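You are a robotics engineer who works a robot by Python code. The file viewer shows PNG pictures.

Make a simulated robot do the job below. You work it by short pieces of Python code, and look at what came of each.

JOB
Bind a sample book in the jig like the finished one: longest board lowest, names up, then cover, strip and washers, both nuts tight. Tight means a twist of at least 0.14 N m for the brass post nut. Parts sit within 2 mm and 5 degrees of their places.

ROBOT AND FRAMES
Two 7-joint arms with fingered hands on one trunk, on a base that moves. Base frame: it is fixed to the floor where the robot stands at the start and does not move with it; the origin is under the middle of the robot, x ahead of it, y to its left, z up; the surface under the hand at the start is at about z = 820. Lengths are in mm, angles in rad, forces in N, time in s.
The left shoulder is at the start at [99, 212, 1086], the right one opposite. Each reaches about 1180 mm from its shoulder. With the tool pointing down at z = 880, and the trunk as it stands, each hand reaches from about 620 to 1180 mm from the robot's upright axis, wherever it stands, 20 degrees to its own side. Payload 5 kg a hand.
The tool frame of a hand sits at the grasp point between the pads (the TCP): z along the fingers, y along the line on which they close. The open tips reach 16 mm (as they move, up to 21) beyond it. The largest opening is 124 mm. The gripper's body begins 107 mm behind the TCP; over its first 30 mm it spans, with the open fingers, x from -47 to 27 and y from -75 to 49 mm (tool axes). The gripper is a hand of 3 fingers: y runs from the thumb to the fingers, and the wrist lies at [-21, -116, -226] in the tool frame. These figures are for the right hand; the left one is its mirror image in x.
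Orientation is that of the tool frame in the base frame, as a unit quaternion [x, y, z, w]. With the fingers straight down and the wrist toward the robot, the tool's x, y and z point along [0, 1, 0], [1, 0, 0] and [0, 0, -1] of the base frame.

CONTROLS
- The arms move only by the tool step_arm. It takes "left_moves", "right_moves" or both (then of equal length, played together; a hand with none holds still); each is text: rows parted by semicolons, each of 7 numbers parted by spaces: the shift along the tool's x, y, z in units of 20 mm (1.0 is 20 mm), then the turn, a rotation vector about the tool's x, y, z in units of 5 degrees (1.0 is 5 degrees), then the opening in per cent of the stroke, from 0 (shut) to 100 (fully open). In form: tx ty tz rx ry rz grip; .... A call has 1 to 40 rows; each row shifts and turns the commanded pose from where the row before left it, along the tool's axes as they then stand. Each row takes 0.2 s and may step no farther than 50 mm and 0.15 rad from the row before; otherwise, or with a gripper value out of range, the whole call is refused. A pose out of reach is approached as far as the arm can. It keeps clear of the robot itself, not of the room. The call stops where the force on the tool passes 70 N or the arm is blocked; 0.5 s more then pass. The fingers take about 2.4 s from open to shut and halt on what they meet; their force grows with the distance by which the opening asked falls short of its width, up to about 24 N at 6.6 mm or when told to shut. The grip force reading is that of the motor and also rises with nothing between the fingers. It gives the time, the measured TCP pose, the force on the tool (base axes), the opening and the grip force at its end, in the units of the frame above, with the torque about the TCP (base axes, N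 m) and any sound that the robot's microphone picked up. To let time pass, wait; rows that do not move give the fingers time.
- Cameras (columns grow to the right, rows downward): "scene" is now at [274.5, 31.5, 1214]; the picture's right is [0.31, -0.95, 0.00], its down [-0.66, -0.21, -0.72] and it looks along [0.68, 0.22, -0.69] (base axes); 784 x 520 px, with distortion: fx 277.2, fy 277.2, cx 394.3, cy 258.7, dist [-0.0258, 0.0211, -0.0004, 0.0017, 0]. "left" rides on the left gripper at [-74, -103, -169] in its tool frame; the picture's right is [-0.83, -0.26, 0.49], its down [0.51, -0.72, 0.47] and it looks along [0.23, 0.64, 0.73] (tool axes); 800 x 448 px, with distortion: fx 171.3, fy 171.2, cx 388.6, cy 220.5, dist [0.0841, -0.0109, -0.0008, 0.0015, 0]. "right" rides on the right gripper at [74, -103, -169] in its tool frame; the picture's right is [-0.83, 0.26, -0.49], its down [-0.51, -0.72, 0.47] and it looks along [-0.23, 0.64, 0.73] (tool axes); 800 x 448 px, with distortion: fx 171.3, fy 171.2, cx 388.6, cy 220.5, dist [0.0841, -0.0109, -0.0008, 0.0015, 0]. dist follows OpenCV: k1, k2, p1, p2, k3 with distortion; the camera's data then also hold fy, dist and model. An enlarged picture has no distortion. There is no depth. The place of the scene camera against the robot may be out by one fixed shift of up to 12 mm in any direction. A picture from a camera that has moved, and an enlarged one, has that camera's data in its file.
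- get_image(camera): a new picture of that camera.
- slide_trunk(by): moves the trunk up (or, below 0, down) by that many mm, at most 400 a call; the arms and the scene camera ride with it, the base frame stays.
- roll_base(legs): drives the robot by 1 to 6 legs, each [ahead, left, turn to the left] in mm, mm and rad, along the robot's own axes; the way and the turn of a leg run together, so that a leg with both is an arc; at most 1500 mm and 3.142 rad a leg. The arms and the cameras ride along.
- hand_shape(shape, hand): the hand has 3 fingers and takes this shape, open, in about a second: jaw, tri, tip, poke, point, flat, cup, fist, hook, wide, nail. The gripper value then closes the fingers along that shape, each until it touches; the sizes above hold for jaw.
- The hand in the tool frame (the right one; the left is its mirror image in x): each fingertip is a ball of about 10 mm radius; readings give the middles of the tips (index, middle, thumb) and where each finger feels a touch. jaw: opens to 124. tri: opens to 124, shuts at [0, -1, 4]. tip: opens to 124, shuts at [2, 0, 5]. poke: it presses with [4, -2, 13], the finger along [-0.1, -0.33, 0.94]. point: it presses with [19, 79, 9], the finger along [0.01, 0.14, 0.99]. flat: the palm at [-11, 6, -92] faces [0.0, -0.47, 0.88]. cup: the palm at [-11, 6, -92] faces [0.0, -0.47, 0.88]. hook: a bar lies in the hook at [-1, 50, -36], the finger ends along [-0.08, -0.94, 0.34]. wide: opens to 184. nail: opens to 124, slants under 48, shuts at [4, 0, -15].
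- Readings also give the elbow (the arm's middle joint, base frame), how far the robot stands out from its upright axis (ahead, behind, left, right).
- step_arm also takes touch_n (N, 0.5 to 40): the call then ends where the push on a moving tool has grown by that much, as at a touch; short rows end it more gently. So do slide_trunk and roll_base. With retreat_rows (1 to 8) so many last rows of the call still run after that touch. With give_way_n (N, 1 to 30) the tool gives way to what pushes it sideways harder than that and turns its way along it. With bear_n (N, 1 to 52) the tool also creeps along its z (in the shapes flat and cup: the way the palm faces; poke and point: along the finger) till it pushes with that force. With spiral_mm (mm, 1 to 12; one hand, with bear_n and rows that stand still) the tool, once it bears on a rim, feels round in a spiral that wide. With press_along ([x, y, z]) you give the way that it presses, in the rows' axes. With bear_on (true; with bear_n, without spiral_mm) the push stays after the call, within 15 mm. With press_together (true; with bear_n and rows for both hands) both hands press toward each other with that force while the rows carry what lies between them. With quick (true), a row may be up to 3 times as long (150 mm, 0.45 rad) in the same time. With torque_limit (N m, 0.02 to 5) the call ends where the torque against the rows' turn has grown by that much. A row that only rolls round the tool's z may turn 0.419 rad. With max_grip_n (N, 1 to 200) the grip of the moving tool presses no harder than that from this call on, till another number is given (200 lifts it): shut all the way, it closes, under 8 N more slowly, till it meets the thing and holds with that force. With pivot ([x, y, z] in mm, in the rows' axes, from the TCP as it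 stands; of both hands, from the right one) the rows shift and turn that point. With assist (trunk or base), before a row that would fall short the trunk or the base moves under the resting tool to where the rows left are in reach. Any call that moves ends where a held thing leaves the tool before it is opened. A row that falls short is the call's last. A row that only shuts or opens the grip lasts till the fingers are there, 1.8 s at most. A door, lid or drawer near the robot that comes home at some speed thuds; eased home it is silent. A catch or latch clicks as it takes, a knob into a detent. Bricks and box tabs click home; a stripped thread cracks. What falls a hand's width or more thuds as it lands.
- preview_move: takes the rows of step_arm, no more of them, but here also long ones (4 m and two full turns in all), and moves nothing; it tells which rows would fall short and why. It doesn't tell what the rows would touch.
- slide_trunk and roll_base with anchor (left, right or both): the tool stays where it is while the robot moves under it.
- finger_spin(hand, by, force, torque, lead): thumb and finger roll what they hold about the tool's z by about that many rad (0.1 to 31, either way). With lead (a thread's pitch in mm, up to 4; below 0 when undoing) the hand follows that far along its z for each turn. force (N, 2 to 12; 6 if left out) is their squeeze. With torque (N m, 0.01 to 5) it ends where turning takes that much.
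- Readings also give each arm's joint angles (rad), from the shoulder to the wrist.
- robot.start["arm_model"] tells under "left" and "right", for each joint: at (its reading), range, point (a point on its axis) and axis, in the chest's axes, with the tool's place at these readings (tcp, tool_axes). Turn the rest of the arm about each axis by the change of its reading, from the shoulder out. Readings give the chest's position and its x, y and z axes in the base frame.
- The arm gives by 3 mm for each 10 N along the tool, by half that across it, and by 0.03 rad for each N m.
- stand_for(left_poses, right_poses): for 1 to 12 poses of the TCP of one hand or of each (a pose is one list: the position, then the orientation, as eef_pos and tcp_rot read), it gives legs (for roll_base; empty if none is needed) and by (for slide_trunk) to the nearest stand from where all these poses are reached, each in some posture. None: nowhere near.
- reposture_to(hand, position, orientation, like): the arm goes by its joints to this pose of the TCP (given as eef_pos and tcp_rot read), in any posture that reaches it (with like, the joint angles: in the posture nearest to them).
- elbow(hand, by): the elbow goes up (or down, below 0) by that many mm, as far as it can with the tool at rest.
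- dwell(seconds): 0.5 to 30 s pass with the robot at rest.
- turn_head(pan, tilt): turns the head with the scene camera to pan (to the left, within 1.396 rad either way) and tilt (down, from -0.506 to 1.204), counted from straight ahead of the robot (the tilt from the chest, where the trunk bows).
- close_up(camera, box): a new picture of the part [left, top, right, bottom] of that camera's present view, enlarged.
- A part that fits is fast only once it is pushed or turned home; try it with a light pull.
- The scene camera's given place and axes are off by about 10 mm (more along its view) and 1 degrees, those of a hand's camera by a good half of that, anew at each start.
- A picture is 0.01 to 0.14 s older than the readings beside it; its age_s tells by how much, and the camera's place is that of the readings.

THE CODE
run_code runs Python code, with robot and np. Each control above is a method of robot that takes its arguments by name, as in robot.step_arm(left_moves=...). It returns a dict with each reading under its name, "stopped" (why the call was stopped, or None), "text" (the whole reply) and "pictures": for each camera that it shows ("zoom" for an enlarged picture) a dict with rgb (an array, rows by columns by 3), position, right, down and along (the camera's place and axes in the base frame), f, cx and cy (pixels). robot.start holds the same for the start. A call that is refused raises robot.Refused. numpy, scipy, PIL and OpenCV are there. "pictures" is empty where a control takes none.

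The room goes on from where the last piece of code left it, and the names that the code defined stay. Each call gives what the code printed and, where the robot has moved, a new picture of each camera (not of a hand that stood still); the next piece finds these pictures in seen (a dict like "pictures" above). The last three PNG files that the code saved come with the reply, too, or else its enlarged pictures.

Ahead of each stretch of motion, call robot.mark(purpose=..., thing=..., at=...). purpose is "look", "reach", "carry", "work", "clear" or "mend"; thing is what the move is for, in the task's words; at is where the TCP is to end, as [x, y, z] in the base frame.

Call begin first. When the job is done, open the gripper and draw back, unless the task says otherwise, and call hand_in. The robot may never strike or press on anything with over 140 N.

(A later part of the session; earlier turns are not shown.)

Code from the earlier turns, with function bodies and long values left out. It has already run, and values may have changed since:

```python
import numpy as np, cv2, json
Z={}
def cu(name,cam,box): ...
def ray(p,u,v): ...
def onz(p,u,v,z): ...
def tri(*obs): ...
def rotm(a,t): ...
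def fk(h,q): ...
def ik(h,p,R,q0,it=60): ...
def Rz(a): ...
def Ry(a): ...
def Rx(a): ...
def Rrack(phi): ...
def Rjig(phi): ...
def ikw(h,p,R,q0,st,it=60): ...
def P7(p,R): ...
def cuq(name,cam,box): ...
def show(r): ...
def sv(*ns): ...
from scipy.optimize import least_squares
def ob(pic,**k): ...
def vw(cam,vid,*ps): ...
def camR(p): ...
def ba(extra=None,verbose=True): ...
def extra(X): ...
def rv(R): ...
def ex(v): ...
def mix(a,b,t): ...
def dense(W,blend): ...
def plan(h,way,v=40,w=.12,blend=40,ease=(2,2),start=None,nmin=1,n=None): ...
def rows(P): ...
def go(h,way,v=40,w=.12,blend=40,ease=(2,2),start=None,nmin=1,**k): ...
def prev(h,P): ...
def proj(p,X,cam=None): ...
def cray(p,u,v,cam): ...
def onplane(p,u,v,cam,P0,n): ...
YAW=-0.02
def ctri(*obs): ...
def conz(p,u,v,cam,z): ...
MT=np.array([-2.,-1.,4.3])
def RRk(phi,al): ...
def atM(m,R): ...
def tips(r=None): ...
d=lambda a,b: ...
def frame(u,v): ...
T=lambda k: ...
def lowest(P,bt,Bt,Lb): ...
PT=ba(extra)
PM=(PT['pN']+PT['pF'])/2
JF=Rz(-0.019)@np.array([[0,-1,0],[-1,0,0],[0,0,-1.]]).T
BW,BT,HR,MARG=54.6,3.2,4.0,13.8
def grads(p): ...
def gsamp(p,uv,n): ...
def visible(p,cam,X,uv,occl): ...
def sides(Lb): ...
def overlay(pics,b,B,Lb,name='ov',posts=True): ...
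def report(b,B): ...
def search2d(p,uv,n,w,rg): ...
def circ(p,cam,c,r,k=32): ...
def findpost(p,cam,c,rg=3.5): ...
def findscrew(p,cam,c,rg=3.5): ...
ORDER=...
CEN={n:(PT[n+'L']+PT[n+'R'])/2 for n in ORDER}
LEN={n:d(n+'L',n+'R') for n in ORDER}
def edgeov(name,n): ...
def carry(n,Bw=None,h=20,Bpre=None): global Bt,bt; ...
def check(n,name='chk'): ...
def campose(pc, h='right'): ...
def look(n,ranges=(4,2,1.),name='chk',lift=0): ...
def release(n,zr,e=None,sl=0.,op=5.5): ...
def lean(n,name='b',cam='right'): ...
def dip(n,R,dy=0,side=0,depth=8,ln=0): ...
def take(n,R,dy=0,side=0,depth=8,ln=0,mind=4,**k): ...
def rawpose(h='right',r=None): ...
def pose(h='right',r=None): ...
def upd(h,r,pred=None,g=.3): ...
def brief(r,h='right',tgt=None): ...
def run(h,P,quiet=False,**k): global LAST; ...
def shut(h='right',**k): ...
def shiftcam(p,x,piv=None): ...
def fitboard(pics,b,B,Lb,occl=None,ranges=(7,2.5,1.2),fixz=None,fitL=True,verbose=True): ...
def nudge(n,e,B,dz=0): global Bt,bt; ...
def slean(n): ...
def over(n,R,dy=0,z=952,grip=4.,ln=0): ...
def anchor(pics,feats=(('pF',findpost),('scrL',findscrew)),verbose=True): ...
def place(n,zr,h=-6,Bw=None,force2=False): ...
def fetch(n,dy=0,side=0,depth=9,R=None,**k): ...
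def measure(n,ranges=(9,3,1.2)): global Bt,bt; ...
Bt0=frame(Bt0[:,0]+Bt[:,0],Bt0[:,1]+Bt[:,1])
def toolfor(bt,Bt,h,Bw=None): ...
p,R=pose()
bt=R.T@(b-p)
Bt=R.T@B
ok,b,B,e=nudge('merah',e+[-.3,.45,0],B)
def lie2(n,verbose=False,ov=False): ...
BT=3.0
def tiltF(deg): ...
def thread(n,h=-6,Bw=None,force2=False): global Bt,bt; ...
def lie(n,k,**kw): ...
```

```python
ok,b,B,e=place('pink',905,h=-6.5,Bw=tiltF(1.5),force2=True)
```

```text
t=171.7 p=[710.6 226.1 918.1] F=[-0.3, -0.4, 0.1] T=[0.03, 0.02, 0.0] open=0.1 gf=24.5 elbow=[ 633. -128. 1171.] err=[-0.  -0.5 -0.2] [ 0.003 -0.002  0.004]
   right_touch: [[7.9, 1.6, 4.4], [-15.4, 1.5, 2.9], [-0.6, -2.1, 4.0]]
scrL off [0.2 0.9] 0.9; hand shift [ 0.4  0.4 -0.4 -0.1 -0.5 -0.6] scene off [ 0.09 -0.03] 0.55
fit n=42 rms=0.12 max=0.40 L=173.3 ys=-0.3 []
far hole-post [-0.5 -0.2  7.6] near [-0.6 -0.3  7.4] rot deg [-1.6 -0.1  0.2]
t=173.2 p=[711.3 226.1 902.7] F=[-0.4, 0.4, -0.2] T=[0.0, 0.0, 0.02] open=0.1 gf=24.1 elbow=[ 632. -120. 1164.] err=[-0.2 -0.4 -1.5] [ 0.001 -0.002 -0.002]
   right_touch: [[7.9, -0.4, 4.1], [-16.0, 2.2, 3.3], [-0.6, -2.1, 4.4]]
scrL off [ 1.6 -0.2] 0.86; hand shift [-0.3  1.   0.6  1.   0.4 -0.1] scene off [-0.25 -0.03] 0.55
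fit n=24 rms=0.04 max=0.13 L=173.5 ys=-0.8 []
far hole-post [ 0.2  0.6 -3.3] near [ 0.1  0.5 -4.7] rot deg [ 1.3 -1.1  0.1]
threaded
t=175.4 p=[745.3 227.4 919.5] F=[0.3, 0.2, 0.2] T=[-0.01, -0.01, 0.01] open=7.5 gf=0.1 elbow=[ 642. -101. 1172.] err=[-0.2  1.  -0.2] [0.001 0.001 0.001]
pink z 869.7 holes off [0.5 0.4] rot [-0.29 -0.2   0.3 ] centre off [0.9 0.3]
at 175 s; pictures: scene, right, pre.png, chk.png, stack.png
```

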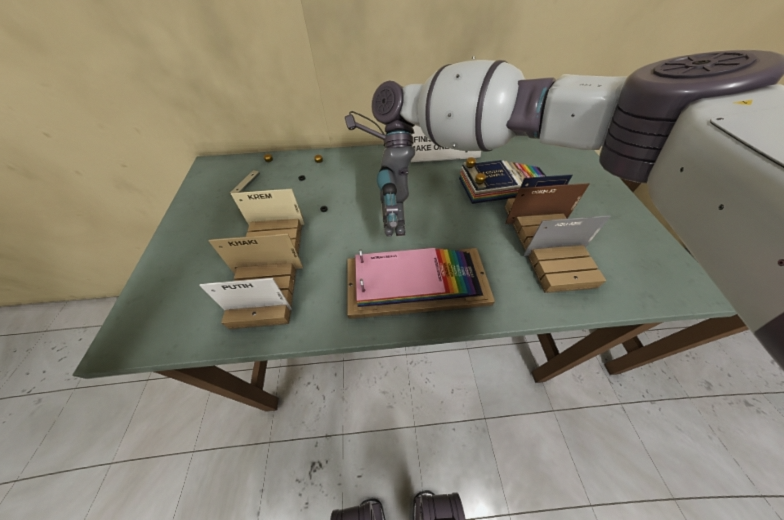

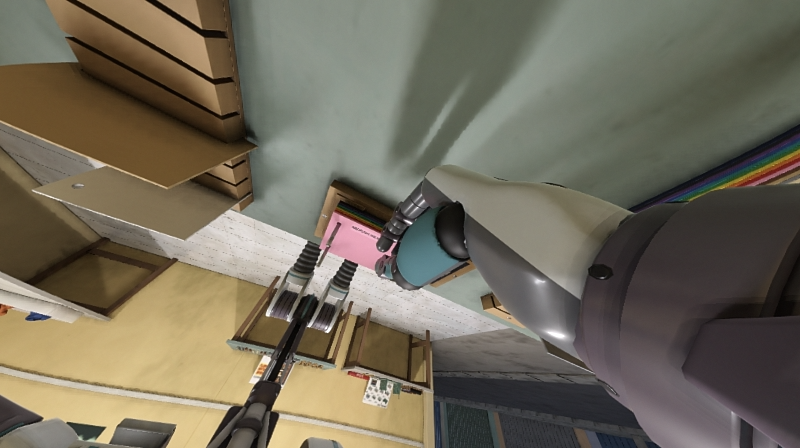

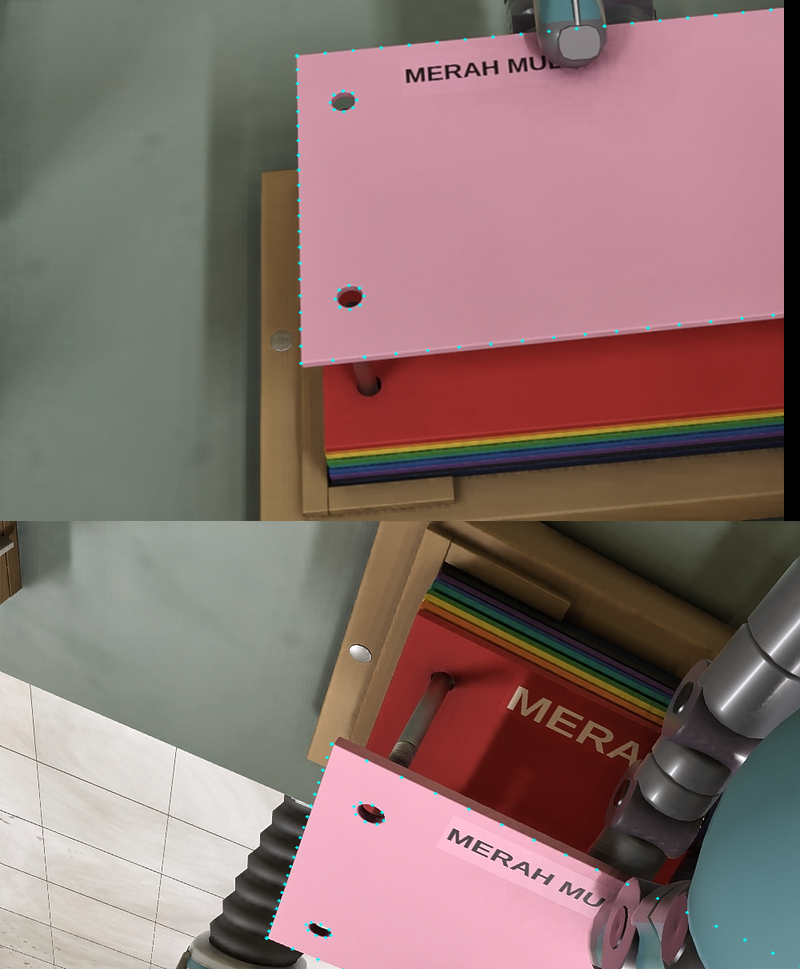

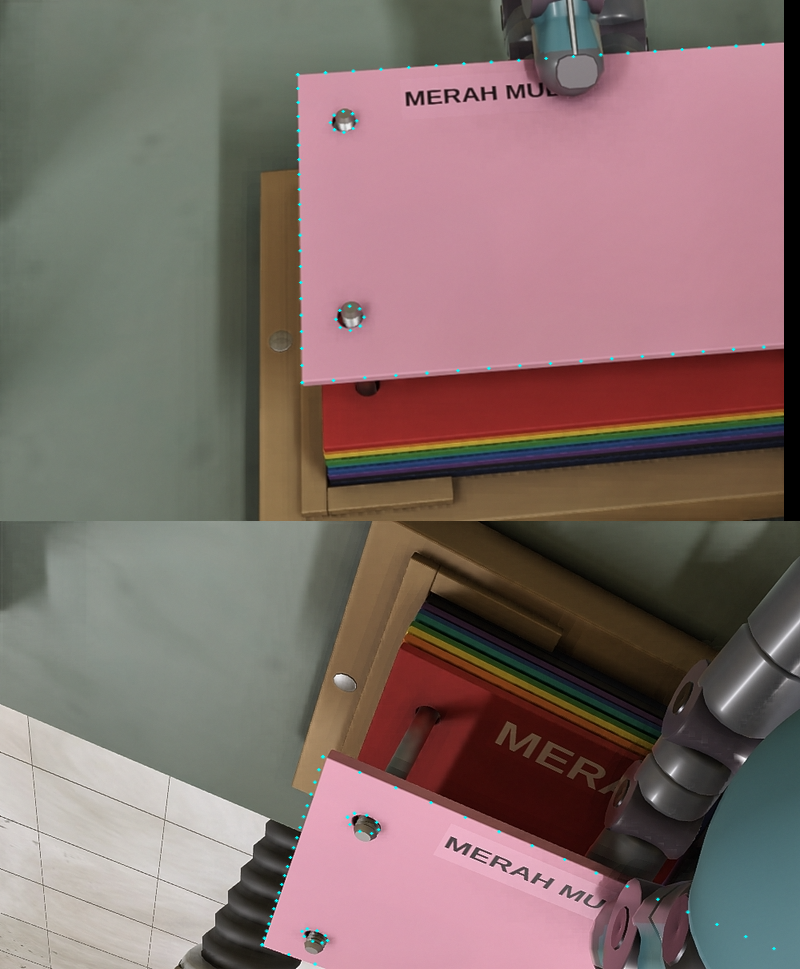

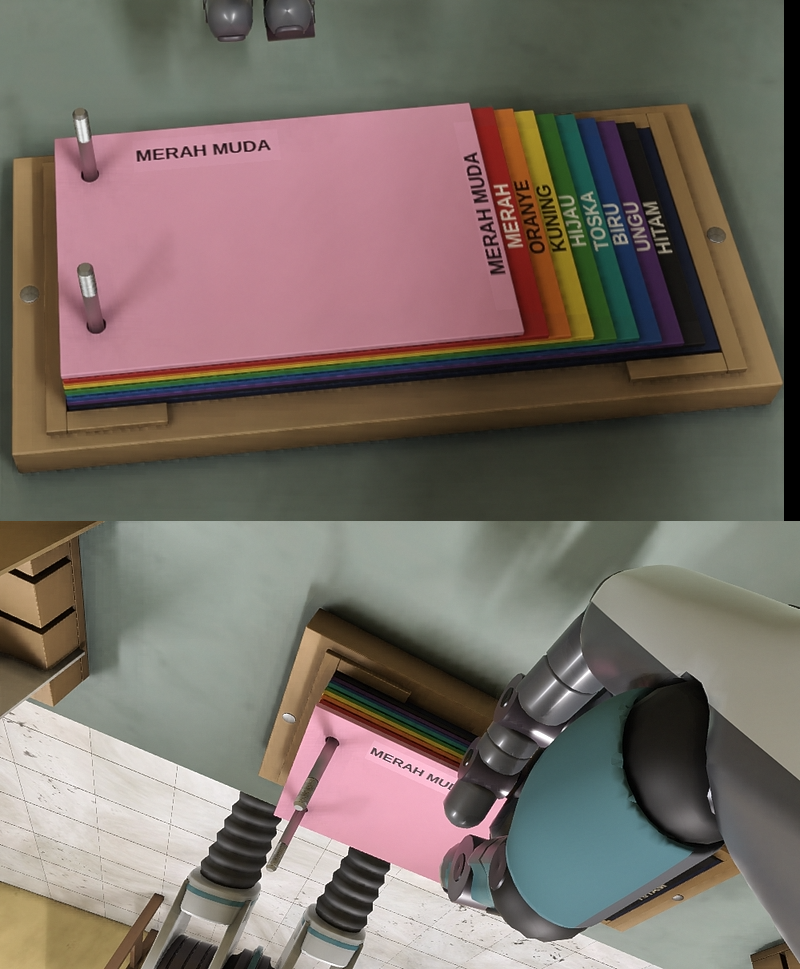

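```python
print(slean('cover'))
fetch('cokelat',dy=-16,side=5,depth=8.5,Bw=tiltF(3.5),h=16)
```

```text
lean cover 1.5 1.59
1.5
lean cokelat 0.0 1.54
t=179.3 p=[ 805.6 -157.   956.3] F=[0.4, -0.4, -0.4] T=[0.02, -0.01, -0.01] open=3.1 gf=0.0 elbow=[ 278. -406. 1219.] err=[-0.3  0.  -0.2] [ 0.001 -0.003 -0.003]
lean cokelat -1.75 1.55
t=181.1 p=[ 799.9 -156.7  932.7] F=[0.1, -0.2, -0.3] T=[-0.02, -0.03, -0.01] open=3.1 gf=0.1 elbow=[ 272. -404. 1220.] err=[-1.   0.3  0.2] [ 0.001 -0.003 -0.003]
tips [[8.9, 12.5, 4.4], [-15.6, 12.3, 5.1], [-0.3, -13.5, 4.4]] [array([ 813.8, -148.1,  930.6]), array([ 813.2, -172.5,  928.1]), array([ 787.9, -156.5,  926.3])]
depths [ 5.9  8.3 10.2]
t=181.9 p=[ 799.8 -156.7  932.7] F=[0.0, 0.2, -0.5] T=[0.01, 0.03, -0.03] open=0.2 gf=24.0 elbow=[ 272. -404. 1220.] err=[-0.8  0.2  0.1] [ 0.001 -0.002 -0.002]
   right_mean force: [0.41, 0.23, 0.34]
   right_touch: [[7.6, 1.2, 3.7], [-15.9, 0.3, 3.9], [0.1, -2.1, 4.3]]
rows 26 lowest edge 967 gu 83.5 depth 8.4
t=187.5 p=[709.6 219.6 929.9] F=[0.2, 0.4, -1.3] T=[0.03, -0.02, 0.04] open=0.2 gf=23.7 elbow=[ 633. -130. 1195.] err=[-0.5  0.2 -0. ] [-0.006  0.001 -0.001]
   right_touch: [[8.8, 2.6, 4.0], [-14.6, 2.3, 3.6], [0.1, -1.1, 4.0]]
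tips [[8.1, 8.0, 5.1], [-15.1, 8.5, 4.4], [0.6, -9.8, 3.6]] [array([706.5, 227.3, 920.9]), array([705.2, 204.2, 921.9]), array([705.3, 221. , 939.1])]
scrL off [ 0.8 -0.3] 0.89; hand shift [-0.3  0.4  0.4  0.7  0.4  0.1] scene off [-0.24 -0.02] 0.6
fit n=42 rms=0.14 max=0.46 L=163.6 ys=-0.6 []
far hole-post [-1.1 -1.5 15.5] near [-1.2 -1.9 16.6] rot deg [-3.6  1.   0.3]
grip in board frame [ 82.  -46.8   0.8]
at 188 s; pictures: scene, right, ln.png, ov.png
```

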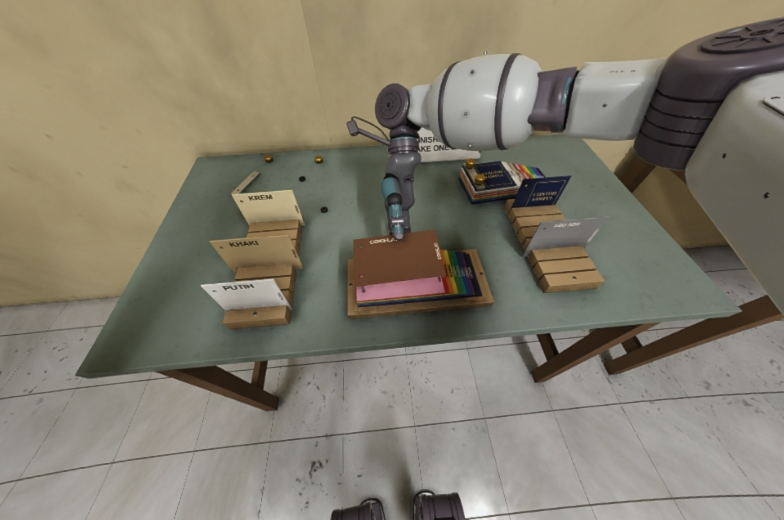

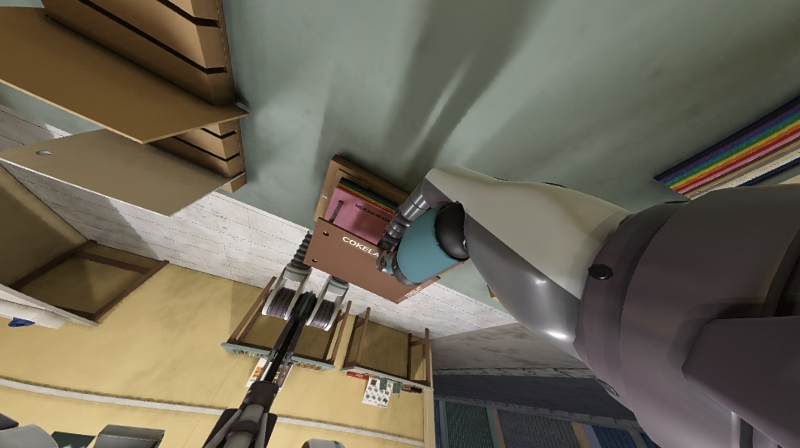

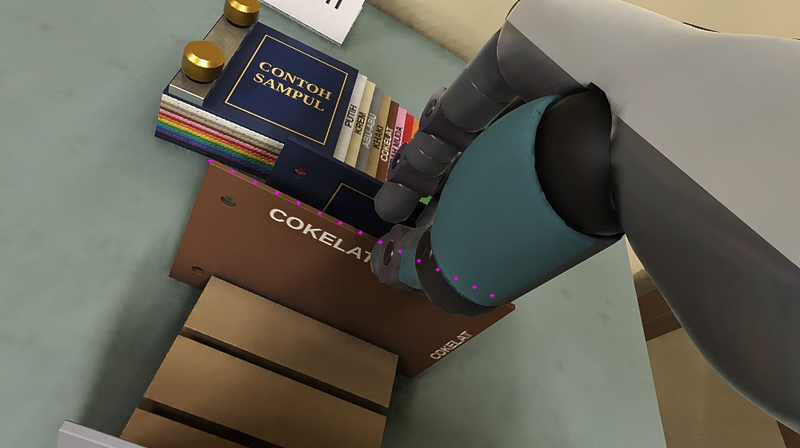

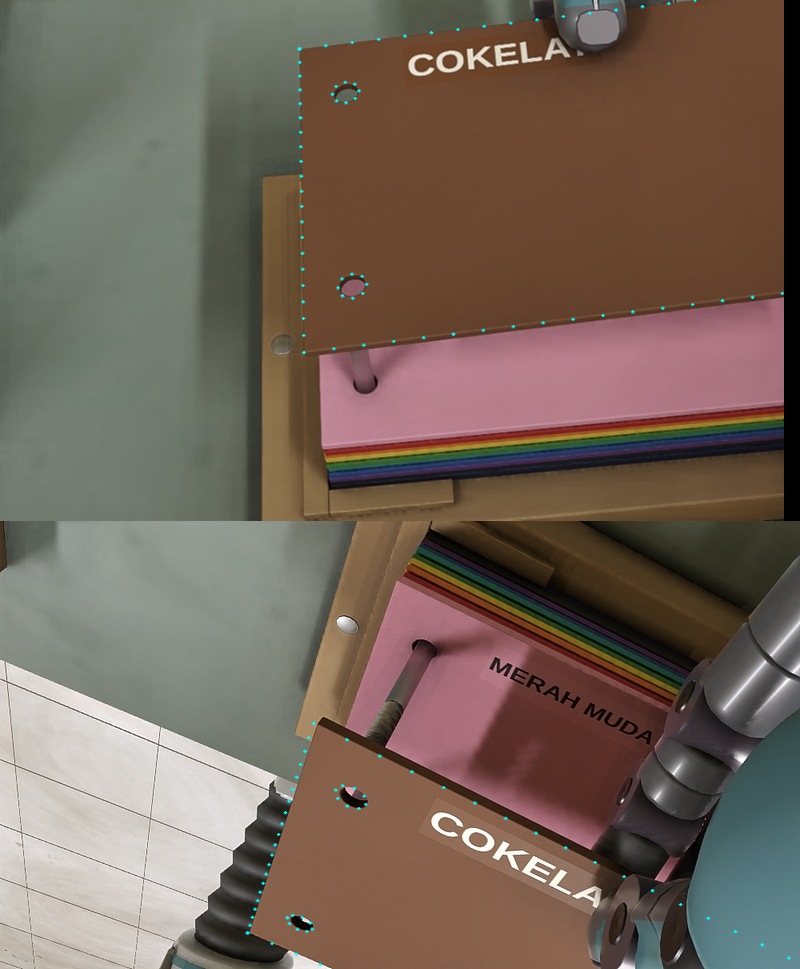

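```python
ok,b,B,e=place('cokelat',908,h=-6.5,Bw=tiltF(3.5),force2=True)
```

```text
t=188.5 p=[709.8 220.4 921.9] F=[0.4, -0.6, -0.8] T=[0.0, 0.0, 0.0] open=0.2 gf=24.5 elbow=[ 632. -128. 1192.] err=[-1.4 -0.5 -0.7] [-0.001  0.003 -0.001]
   right_touch: [[8.5, 1.2, 3.9], [-14.9, 1.4, 5.1], [-0.3, -1.2, 3.6]]
scrL off [0.9 0.2] 0.89; hand shift [-0.   0.7  0.2  0.7  0.1 -0.3] scene off [-0.07 -0.02] 0.59
fit n=42 rms=0.18 max=0.59 L=163.5 ys=-0.8 []
far hole-post [0.3 0.3 8.8] near [0.1 0.1 9. ] rot deg [-3.5  0.3  0.2]
t=190.1 p=[710.3 220.6 907.5] F=[0.2, 0.5, 0.5] T=[-0.05, -0.04, 0.01] open=0.2 gf=24.1 elbow=[ 632. -125. 1187.] err=[-0.6  0.1  0.5] [0.    0.001 0.002]
   right_touch: [[7.2, 2.0, 4.4], [-14.8, 3.0, 3.4], [0.4, -1.1, 4.2]]
scrL off [0.6 1.3] 0.86; hand shift [ 0.6  0.8 -0.4  0.  -0.5 -0.9] scene off [0.26 0.14] 0.55
fit n=26 rms=0.12 max=0.38 L=163.5 ys=-1.0 []
far hole-post [ 1.1  0.1 -6.5] near [ 0.9  0.1 -6.6] rot deg [-3.   0.   0.1]
threaded
t=192.4 p=[746.3 220.7 923.9] F=[-0.6, -0.4, 0.3] T=[-0.01, 0.01, 0.02] open=6.9 gf=0.0 elbow=[ 643. -107. 1190.] err=[1.6 0.2 0.7] [-0.002  0.001 -0.001]
cokelat z 874.6 holes off [1.9 3. ] rot [-0.46  0.53  0.46] centre off [2.5 3. ]
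at 192 s; pictures: scene, right, pre.png, chk.png, stack.png
```

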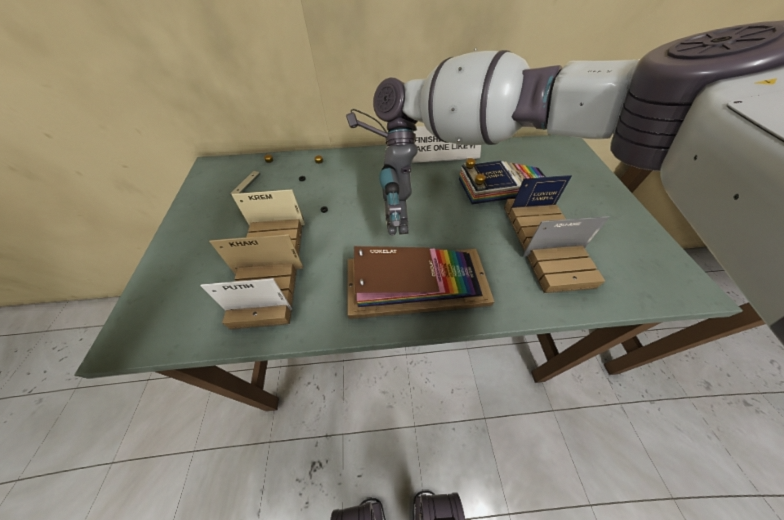

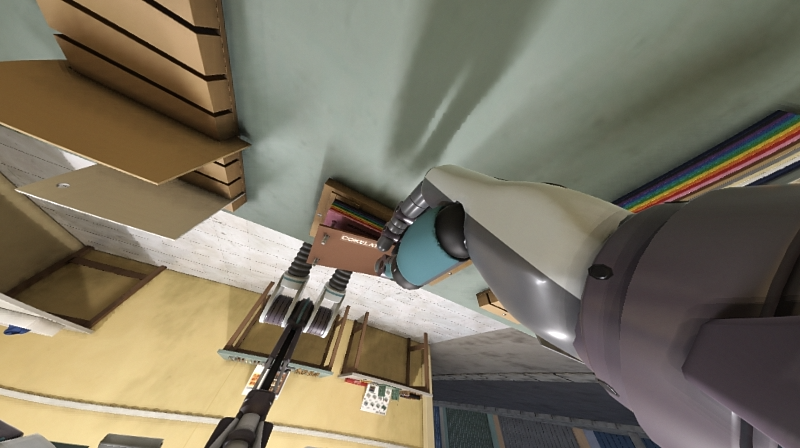

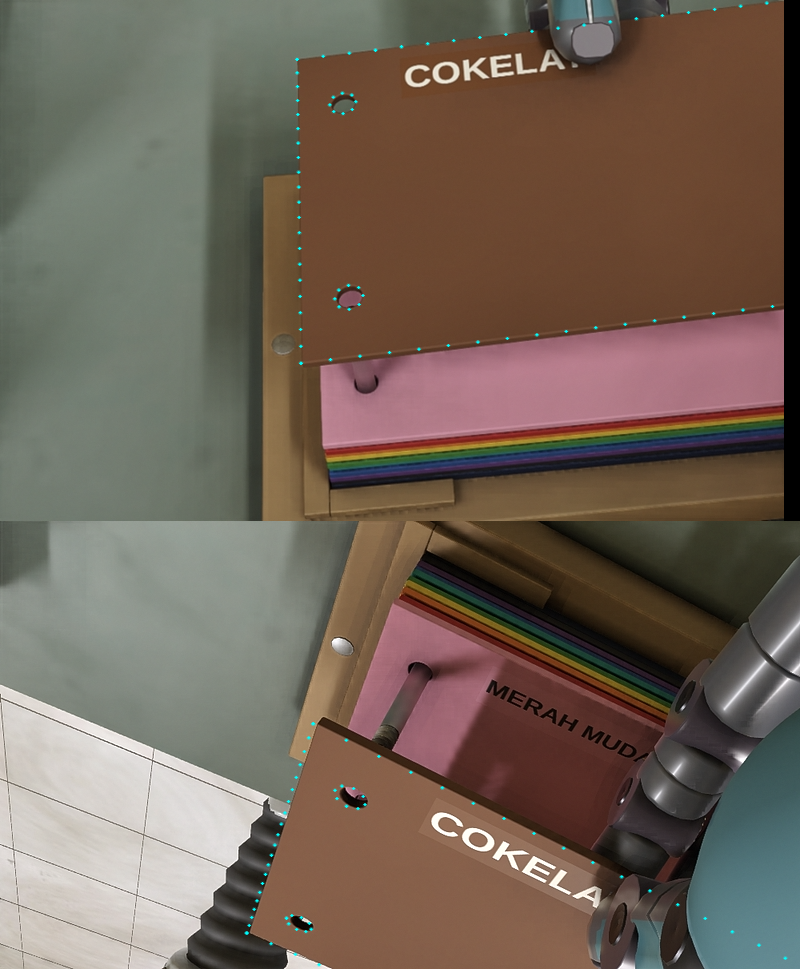

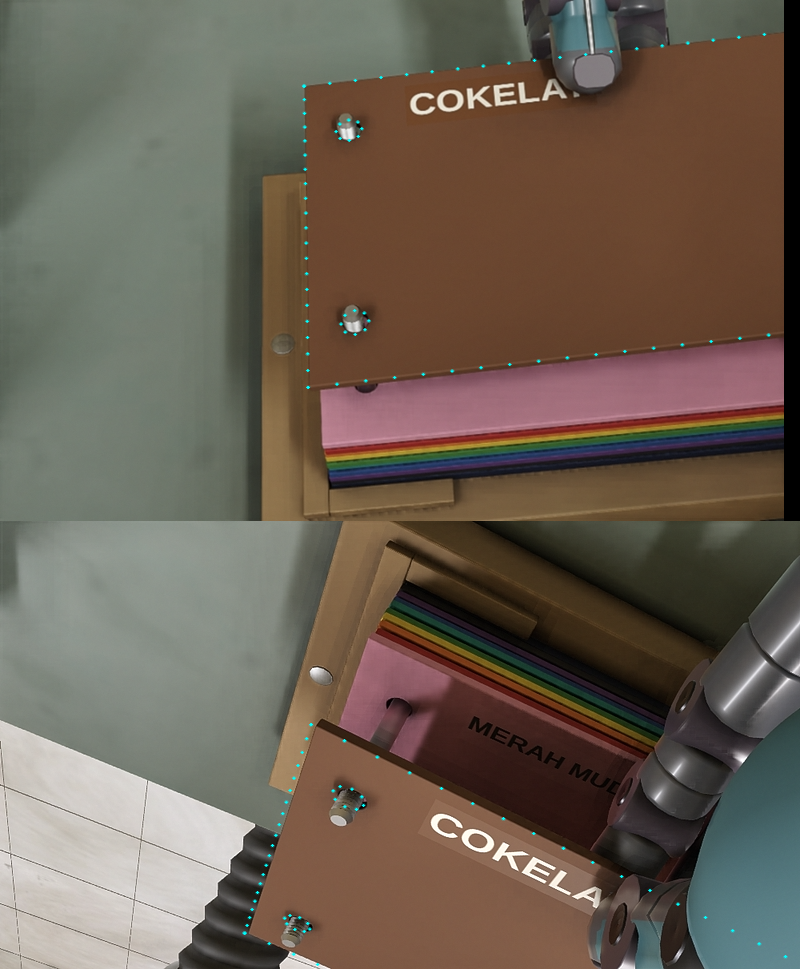

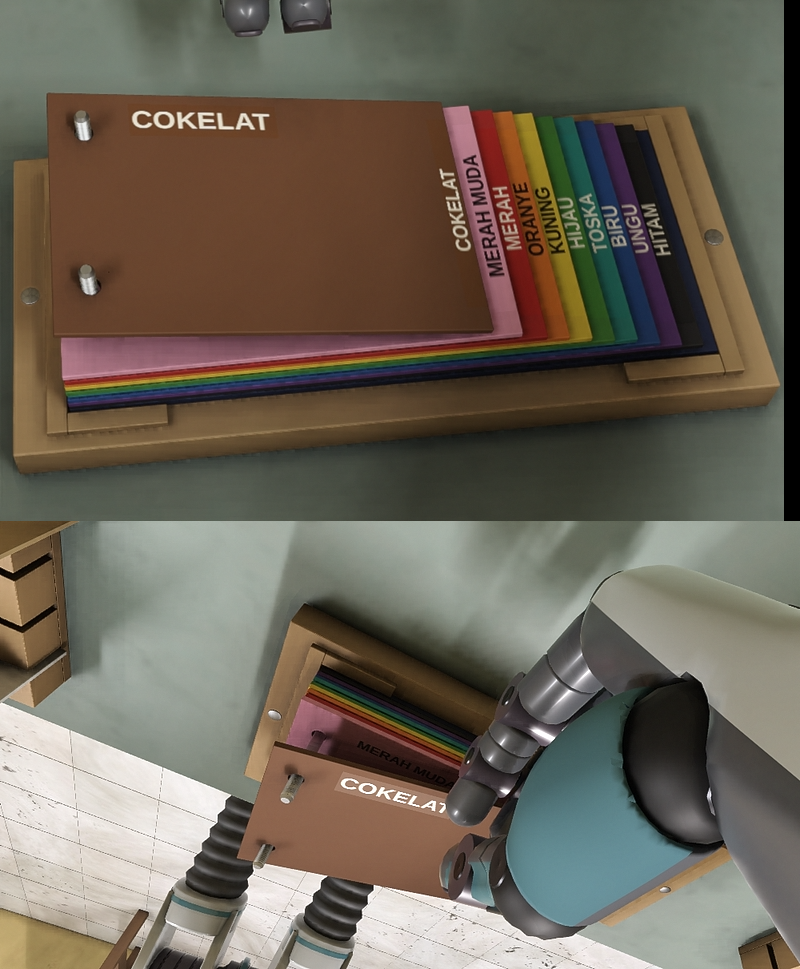

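```python
def stackpics(n):
    pics=[(Z['st_'+n],'scene'),(Z['sr_'+n],'right')]
    p=pics[1][0];F=[];piv=campose(p)[0]
    for kk,fn in(('pF',findpost),('pN',findpost),('scrL',findscrew)):
        u,d_,g=fn(p,'right',PT[kk],4.);F.append((PT[kk],u))
    s=least_squares(lambda x:np.r_[np.concatenate([(proj(shiftcam(p,x,piv),X,'right')[0]-u)/1. for X,u in F]),x[:3]/1.3,x[3:]/4.],np.zeros(6),loss='cauchy')
    pics[1]=(shiftcam(p,s.x,piv),'right');return pics
pics=stackpics('cokelat')
b,B,Lb=fitboard(pics,PM+[0,0,-13],Rx(.16)@JF,163.4,ranges=(8,3,1.2));report(b,B);overlay(pics,b,B,Lb,'lie')
print([(b+B@[u,v,3]).round(1) for u in(-13.8,149.6) for v in(-54.6,54.6)])
cuq('c','scene',[345,240,400,312]);cuq('d','right',[305,205,385,280]);sv('c','d')
```

```text
fit n=14 rms=0.10 max=0.29 L=163.7 ys=-0.4 []
far hole-post [  1.1   0.5 -12. ] near [  0.9  -0.3 -12.2] rot deg [10.1 -0.3  0.7]
[array([716.4, 315.9, 898.4]), array([607.2, 316.6, 898.1]), array([715.4, 155. , 869.8]), array([606.2, 155.8, 869.5])]
at 192 s; pictures: lie.png, c.png, d.png
```

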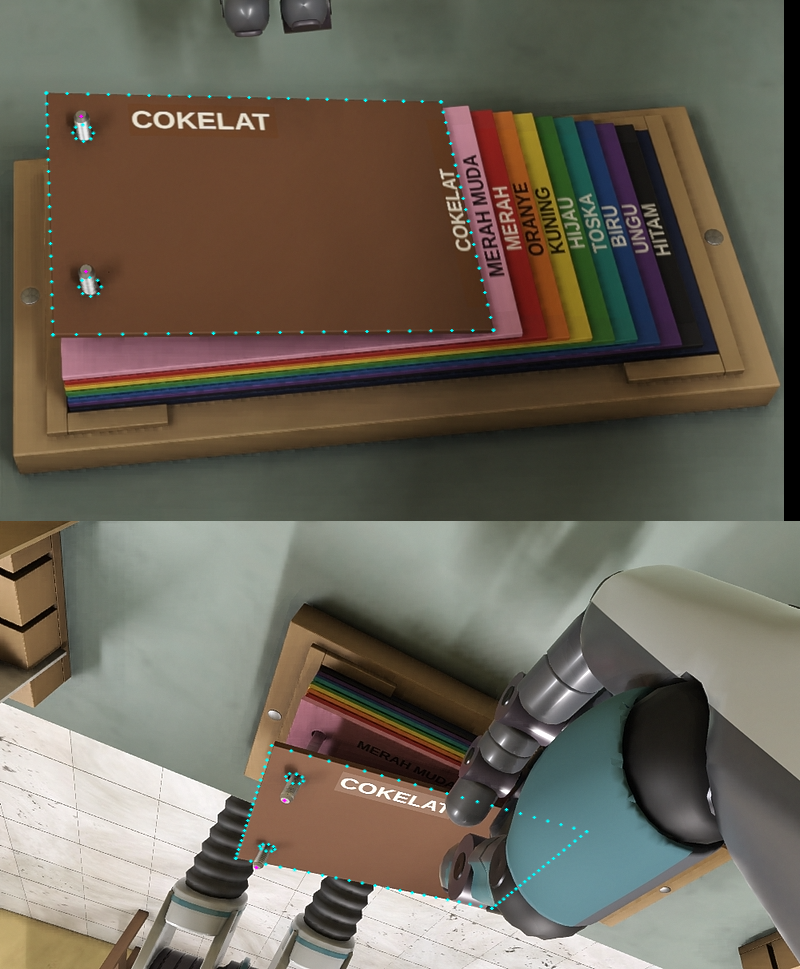

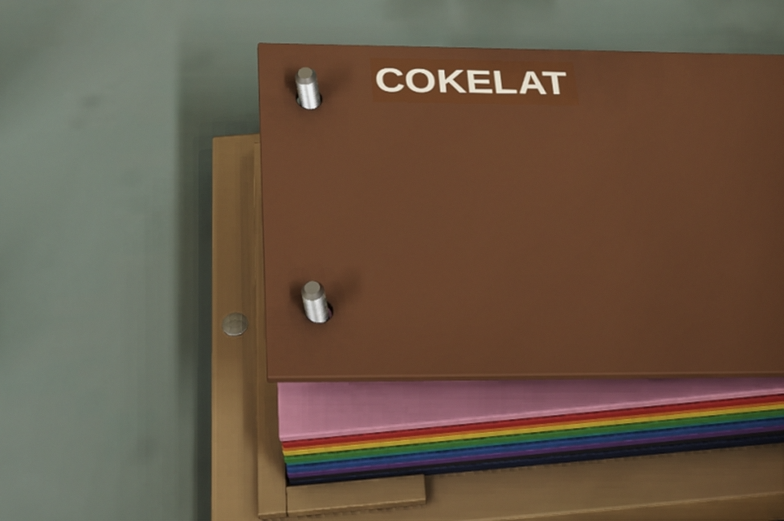

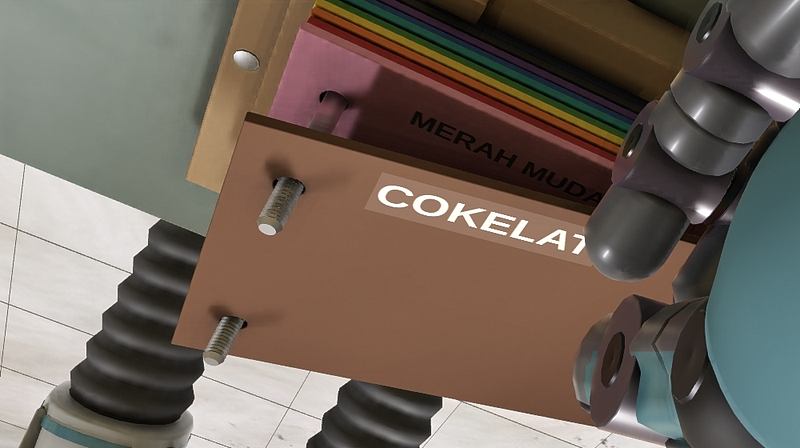

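```python
def pressdown(n,ztop,y=272):
    k=ORDER.index(n);zs=846+3*k;p,R0=pose()
    tgt=np.array([PM[0],y,zs+14.]);robot.mark(purpose='mend',thing='board '+n.upper() if n!='cover' else 'cover',at=[float(round(v)) for v in tgt])
    RP=RRk(3,3)
    P=plan('right',[((p[0]+3,p[1]+5,p[2]+30),R0,4),((PM[0]+4,y-3,ztop+52),RP),((PM[0],y,ztop+21),RP)],v=35,w=.13,blend=25)
    P=[P[0]]+[(a,b_,4) for a,b_,_ in P[1:]]
    t=robot.preview_move(right_moves=rows(P))['text']
    if not t.startswith('every row'): print(t);return None
    run('right',P)
    r=go('right',[(tgt-[0,0,3],RP)],v=5,ease=(0,1),touch_n=6);tips()
    cuq('c','scene',[335,232,470,322]);cuq('d','right',[270,170,500,340]);sv('c','d');return r
r=pressdown('cokelat',897)
```

```text
t=195.9 p=[660.3 270.6 918.1] F=[0.0, -0.4, -0.4] T=[0.02, -0.02, -0.02] open=5.0 gf=0.1 elbow=[ 607. -169. 1281.] err=[-0.4 -1.4  0.1] [ 0.005 -0.004  0.   ]
t=198.1 p=[660.2 272.3 888.2] F=[0.5, 0.1, 0.9] T=[-0.01, 0.05, 0.02] open=3.2 gf=0.0 elbow=[ 615. -165. 1264.] err=[-0.5  0.3  4.2] [ 0.003 -0.002  0.   ]
   right_touch: [-, -, [4.6, -18.2, 16.6]]
   stopped in row 8 (right hand): the force on the tool changed by as much as was asked; the commanded pose now lies on the row's line, as far along as the tool got
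tips [[8.8, 11.8, 4.6], [-16.5, 12.1, 5.0], [-0.1, -13.2, 3.4]] [array([672.4, 281.1, 884.7]), array([672.2, 255.8, 883. ]), array([647.2, 272.7, 884.1])]
at 198 s; pictures: scene, right, c.png, d.png
```

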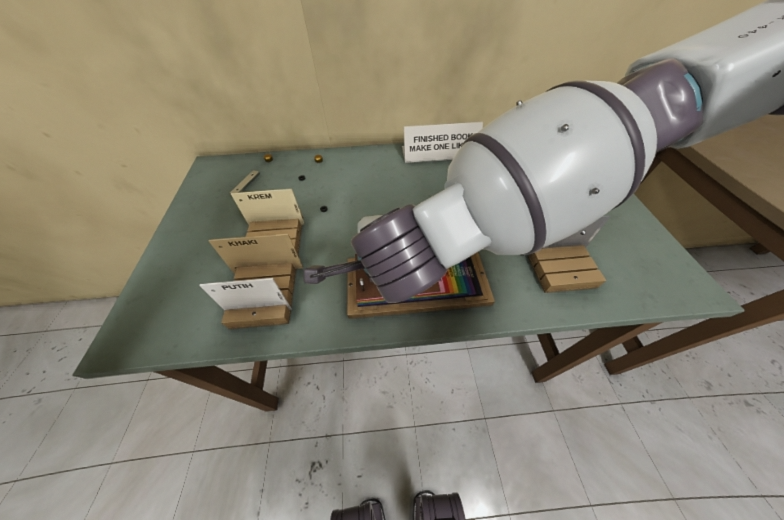

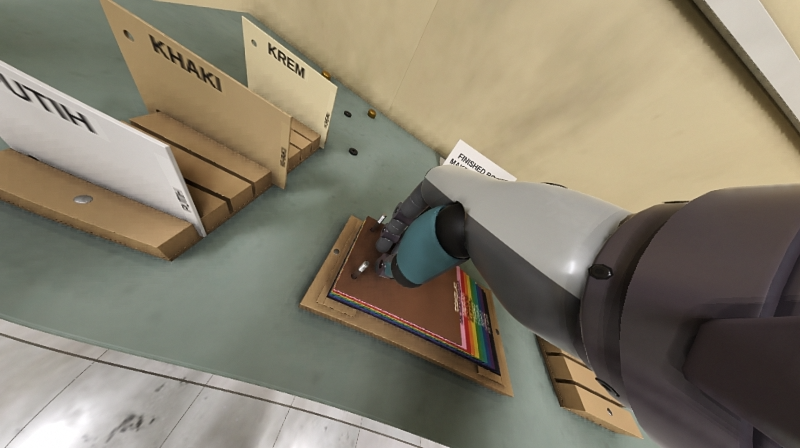

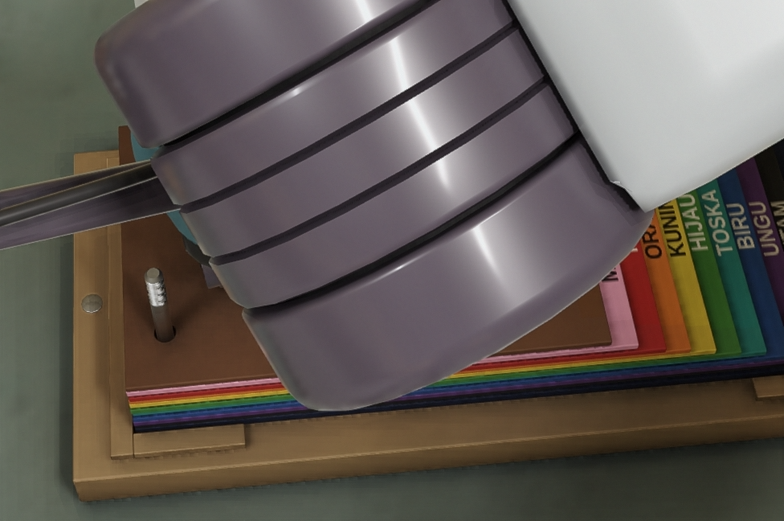

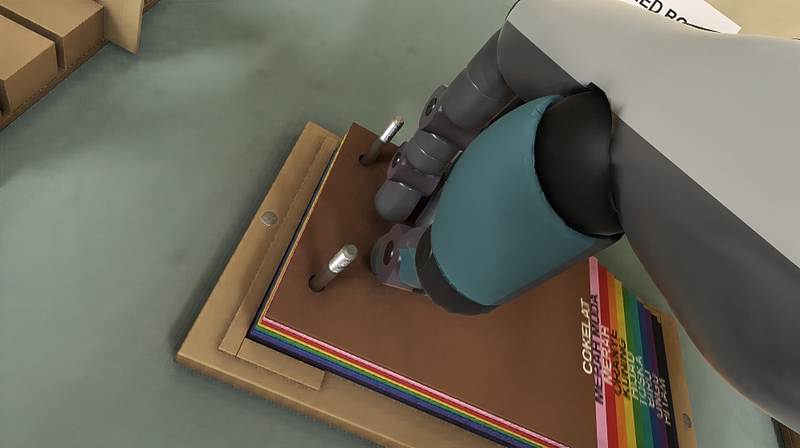

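```python
def fingerpts():
    Q=[]
    for x in(8.3,-15.5):
        for t in np.linspace(0,1,6):
            c=np.array([x,8.3,4.3])*(1-t)+np.array([x,23,-7])*t
            for a in np.linspace(0,np.pi,9):
                for b_ in np.linspace(-1.2,1.2,7): Q.append(c+10*np.array([np.sin(b_),np.cos(b_)*np.sin(a),np.cos(b_)*np.cos(a)]))
        for c in([x,23,-7],[x,36,-35]):
            for a in np.linspace(0,np.pi,19):
                for dx in(-12,12): Q.append(np.array(c)+[dx,11.5*np.sin(a),11.5*np.cos(a)])
    return np.array(Q)
FP=fingerpts()
def clearance(p,R,k):
    X=p+FP@R.T;J=(X-PM)@JF;top=np.full(len(X),839.)
    for j in range(k): top[(J[:,0]<LEN[ORDER[j]]-MARG)&(J[:,1]>-55.6)]=846+3*j
    return (X[:,2]-top).min()
def tiltF(roll,pitch=0): return Rz(.002)@Rz(-.019)@Rx(-np.radians(roll))@Ry(-np.radians(pitch))@Rz(.019)@JF
for n,gu in[('merah',76),('pink',76),('khaki',89),('abu',95),('krem',95),('putih',89),('cover',80)]:
    k=ORDER.index(n);out=[]
    for dep,pitch in[(8.5,0),(6,0),(6,3)]:
        b_=MT-Bt0@np.array([gu,-54.6+dep,1.5]);o=[]
        for roll in(0,4,8,12):
            p_,R_=toolfor(b_,Bt0,-3-35*np.sin(np.radians(pitch)),tiltF(roll,pitch));o.append(round(float(clearance(p_,R_,k)),1))
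        out.append(o)
    print(n,out)
```

```text
merah [[9.3, 14.1, 18.1, 22.3], [10.3, 16.8, 20.8, 24.9], [12.5, 19.5, 23.5, 27.5]]
pink [[6.3, 11.1, 15.1, 19.3], [7.3, 13.8, 17.8, 21.9], [9.5, 16.5, 20.5, 24.5]]
khaki [[0.3, 6.0, 10.9, 16.0], [1.3, 8.7, 13.6, 18.6], [3.5, 11.4, 16.3, 21.2]]
abu [[-2.7, 3.4, 8.8, 14.2], [-1.7, 6.2, 11.5, 16.9], [0.5, 8.8, 14.1, 19.5]]
krem [[-5.7, 0.4, 5.8, 11.2], [-4.7, 3.2, 8.5, 13.9], [-2.5, 5.8, 11.1, 16.5]]
putih [[-8.7, -3.0, 1.9, 7.0], [-7.7, -0.3, 4.6, 9.6], [-5.5, 2.4, 7.3, 12.2]]
cover [[-11.7, -6.6, -2.3, 2.1], [-10.7, -3.9, 0.4, 4.7], [-8.5, -1.2, 3.1, 7.4]]
at 198 s; pictures: none, as the robot has not moved
```

```python
def over(n,R,dy=0,z=952,grip=4.,ln=0):
    c=CEN[n].copy();c[1]+=dy;c[0]+=ln-YAW*dy;p,R0=pose();s=1 if c[1]>200 else -1
    down=R0[2,2]<-.8
    w0=((p[0],p[1],985),R0,grip) if down else ((p[0]+8,p[1]+s*25,max(975,p[2]+50)),R0,grip)
    P=plan('right',[w0,(atM((c[0],c[1],990 if down else 1005),R),R),(atM((c[0],c[1],z),R),R)],v=42,w=.13,blend=[35 if down else 45,45,0])
    P=[P[0]]+[(a,b_,grip) for a,b_,_ in P[1:]]
    t=robot.preview_move(right_moves=rows(P))['text']
    if not t.startswith('every row'): print(t);return None
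    robot.mark(purpose='reach',thing='board '+n.upper() if n!='cover' else 'cover',at=[float(round(c[0])),float(round(c[1])),932.])
    r=run('right',P);cuq('b','right',[270,170,500,340]);return r
fetch('khaki',dy=-24,depth=6.5,Bw=tiltF(3.5),h=16,mind=3.5)
```

```text
lean khaki 0.25 1.53
t=200.8 p=[733.1 493.4 954.9] F=[0.2, 0.1, 0.1] T=[-0.01, 0.04, 0.02] open=3.9 gf=0.0 elbow=[ 673.   48. 1299.] err=[ 0.5 -0.3 -1.6] [-0.008  0.006  0.003]
lean khaki -1.0 1.57
t=202.2 p=[733.4 494.4 933.7] F=[0.3, 1.3, 0.8] T=[0.01, 0.01, 0.01] open=3.9 gf=0.0 elbow=[ 672.   51. 1285.] err=[ 1.1  0.7 -0.8] [-0.008  0.006  0.003]
tips [[8.8, 11.8, 4.6], [-16.5, 12.1, 5.0], [-0.4, -14.0, 4.5]] [array([745.1, 502.6, 931.9]), array([745. , 477.4, 929.9]), array([719.4, 494.2, 927.9])]
depths [4.5 6.6 8.6]
t=202.9 p=[733.6 494.4 933.1] F=[-0.3, 0.0, -0.8] T=[-0.01, 0.02, 0.01] open=0.0 gf=24.4 elbow=[ 672.   50. 1283.] err=[ 1.   0.5 -1.2] [-0.005  0.004  0.002]
   right_mean force: [0.11, -0.11, 0.19]
   right_touch: [[8.2, 0.9, 4.4], [-16.5, 0.5, 4.5], [0.0, -1.9, 5.7]]
rows 26 lowest edge 965 gu 87.0 depth 7.1
t=208.5 p=[710.8 214.9 928. ] F=[-0.5, -1.8, -0.4] T=[0.01, -0.01, -0.01] open=0.0 gf=23.8 elbow=[ 624. -136. 1165.] err=[-0.5 -1.  -2.1] [ 0.003 -0.003 -0.005]
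   right_touch: [[8.1, 1.0, 4.2], [-16.2, 1.5, 4.0], [-1.5, -2.3, 4.2]]
tips [[8.4, 8.4, 4.9], [-16.3, 7.8, 4.0], [-1.2, -8.8, 3.5]] [array([708. , 223.8, 920.1]), array([706.7, 199.2, 922.3]), array([706.6, 215.3, 937.9])]
scrL off [2.  0.5] 0.89; hand shift [-0.1  1.5  0.3  1.2  0.2 -0.4] scene off [-0.08 -0.03] 0.57
fit n=44 rms=0.10 max=0.32 L=154.1 ys=-0.4 []
far hole-post [-1.1 -0.1 12.3] near [-1.3 -1.1  9.8] rot deg [-5.2 -1.9  0.7]
grip in board frame [ 87.4 -47.7   1.4]
at 209 s; pictures: scene, right, ln.png, ov.png
```

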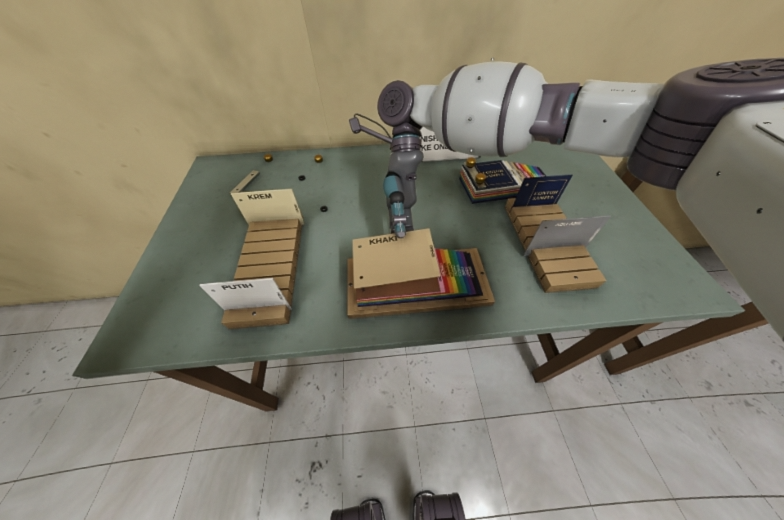

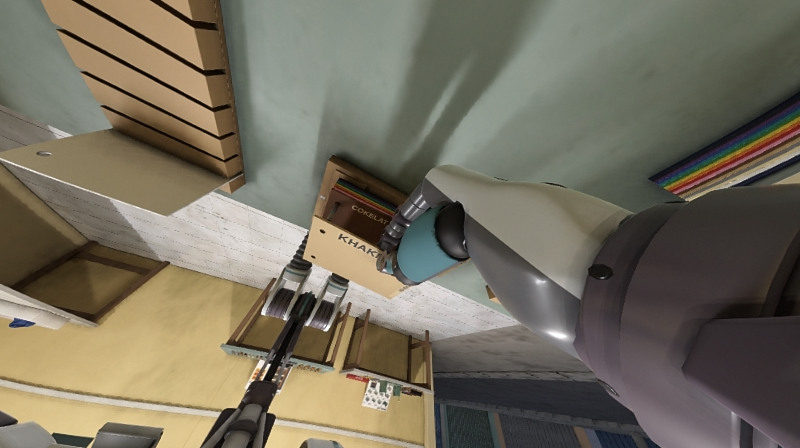

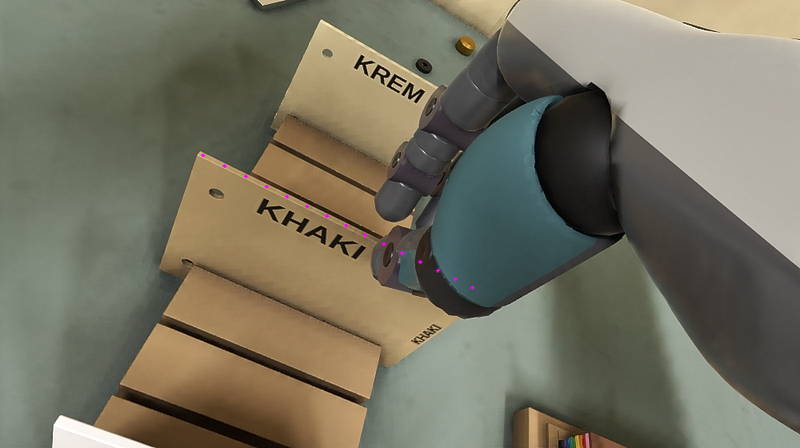

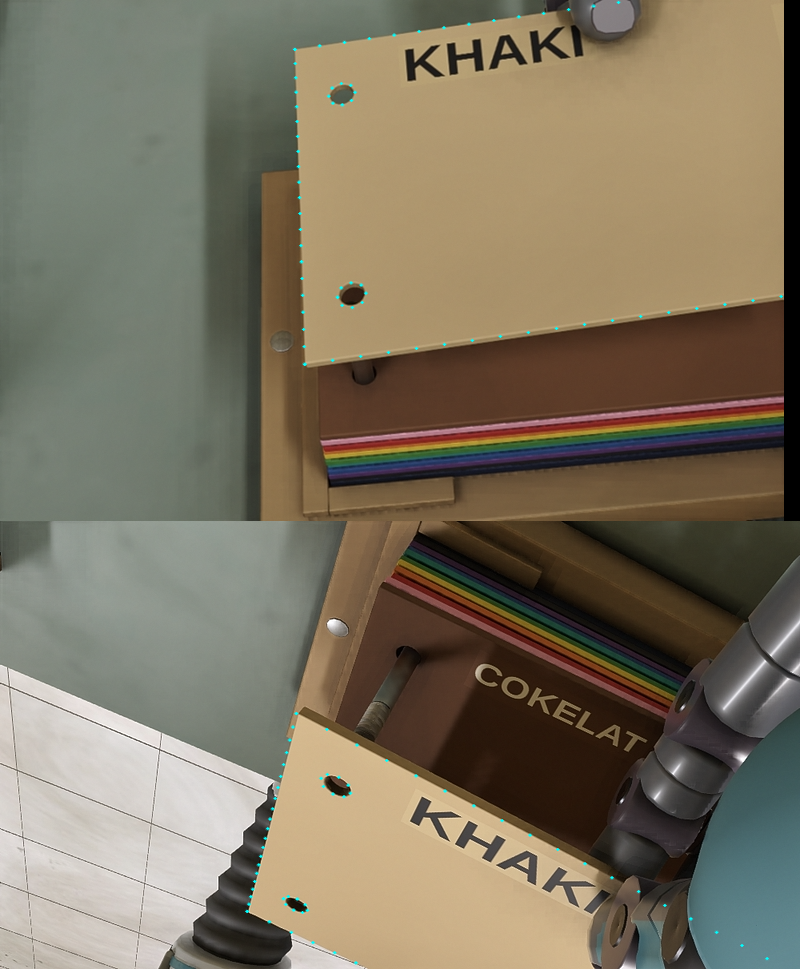

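```python
Bw=tiltF(4,.7);print('clearance',clearance(*toolfor(bt,Bt,-6,Bw),10))
BtK=Bt.copy()
ok,b,B,e=place('khaki',930,h=-6,Bw=Bw,force2=True)
```

```text
clearance 4.973968246789468
t=209.5 p=[711.1 216.1 922.7] F=[-0.9, -0.3, 0.6] T=[0.02, 0.0, -0.02] open=0.0 gf=24.0 elbow=[ 627. -134. 1158.] err=[-0.9  0.6 -0.8] [ 0.005 -0.    -0.003]
   right_touch: [[8.6, 1.2, 4.7], [-15.8, 0.8, 4.6], [-0.7, -2.7, 3.9]]
scrL off [-0.5  0.1] 0.89; hand shift [ 0.1 -0.3 -0.2 -0.4 -0.2  0. ] scene off [-0.24 -0.03] 0.55
fit n=44 rms=0.10 max=0.21 L=154.0 ys=-0.4 []
far hole-post [-0.5  0.6  8.8] near [-0.7  0.3  7.8] rot deg [-3.8 -0.7  0.3]
t=211.0 p=[712.5 214.3 908.7] F=[-0.1, 0.2, -1.0] T=[-0.02, 0.0, 0.03] open=0.0 gf=24.0 elbow=[ 628. -136. 1154.] err=[-0.1 -0.8 -0.3] [ 0.002 -0.002  0.   ]
   right_touch: [[8.7, 1.1, 3.9], [-16.0, 0.7, 4.3], [-0.2, -1.9, 3.4]]
scrL off [ 0.8 -0.3] 0.88; hand shift [-0.2  0.4  0.4  0.7  0.3  0. ] scene off [-0.08 -0.03] 0.54
fit n=28 rms=0.10 max=0.34 L=154.0 ys=-0.7 []
far hole-post [ 1.5  0.2 -2.3] near [ 1.4  0.9 -3.4] rot deg [-1.7 -0.8 -0.6]
threaded
t=213.3 p=[746.8 214.  925.6] F=[0.1, -0.3, -1.2] T=[-0.02, 0.0, -0.02] open=7.0 gf=0.0 elbow=[ 638. -112. 1158.] err=[ 0.3 -0.8  0.7] [ 0.001 -0.003  0.002]
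khaki z 877.3 holes off [1.2 2.5] rot [-1.28  1.22  0.24] centre off [1.5 2.5]
at 213 s; pictures: scene, right, pre.png, chk.png, stack.png
```

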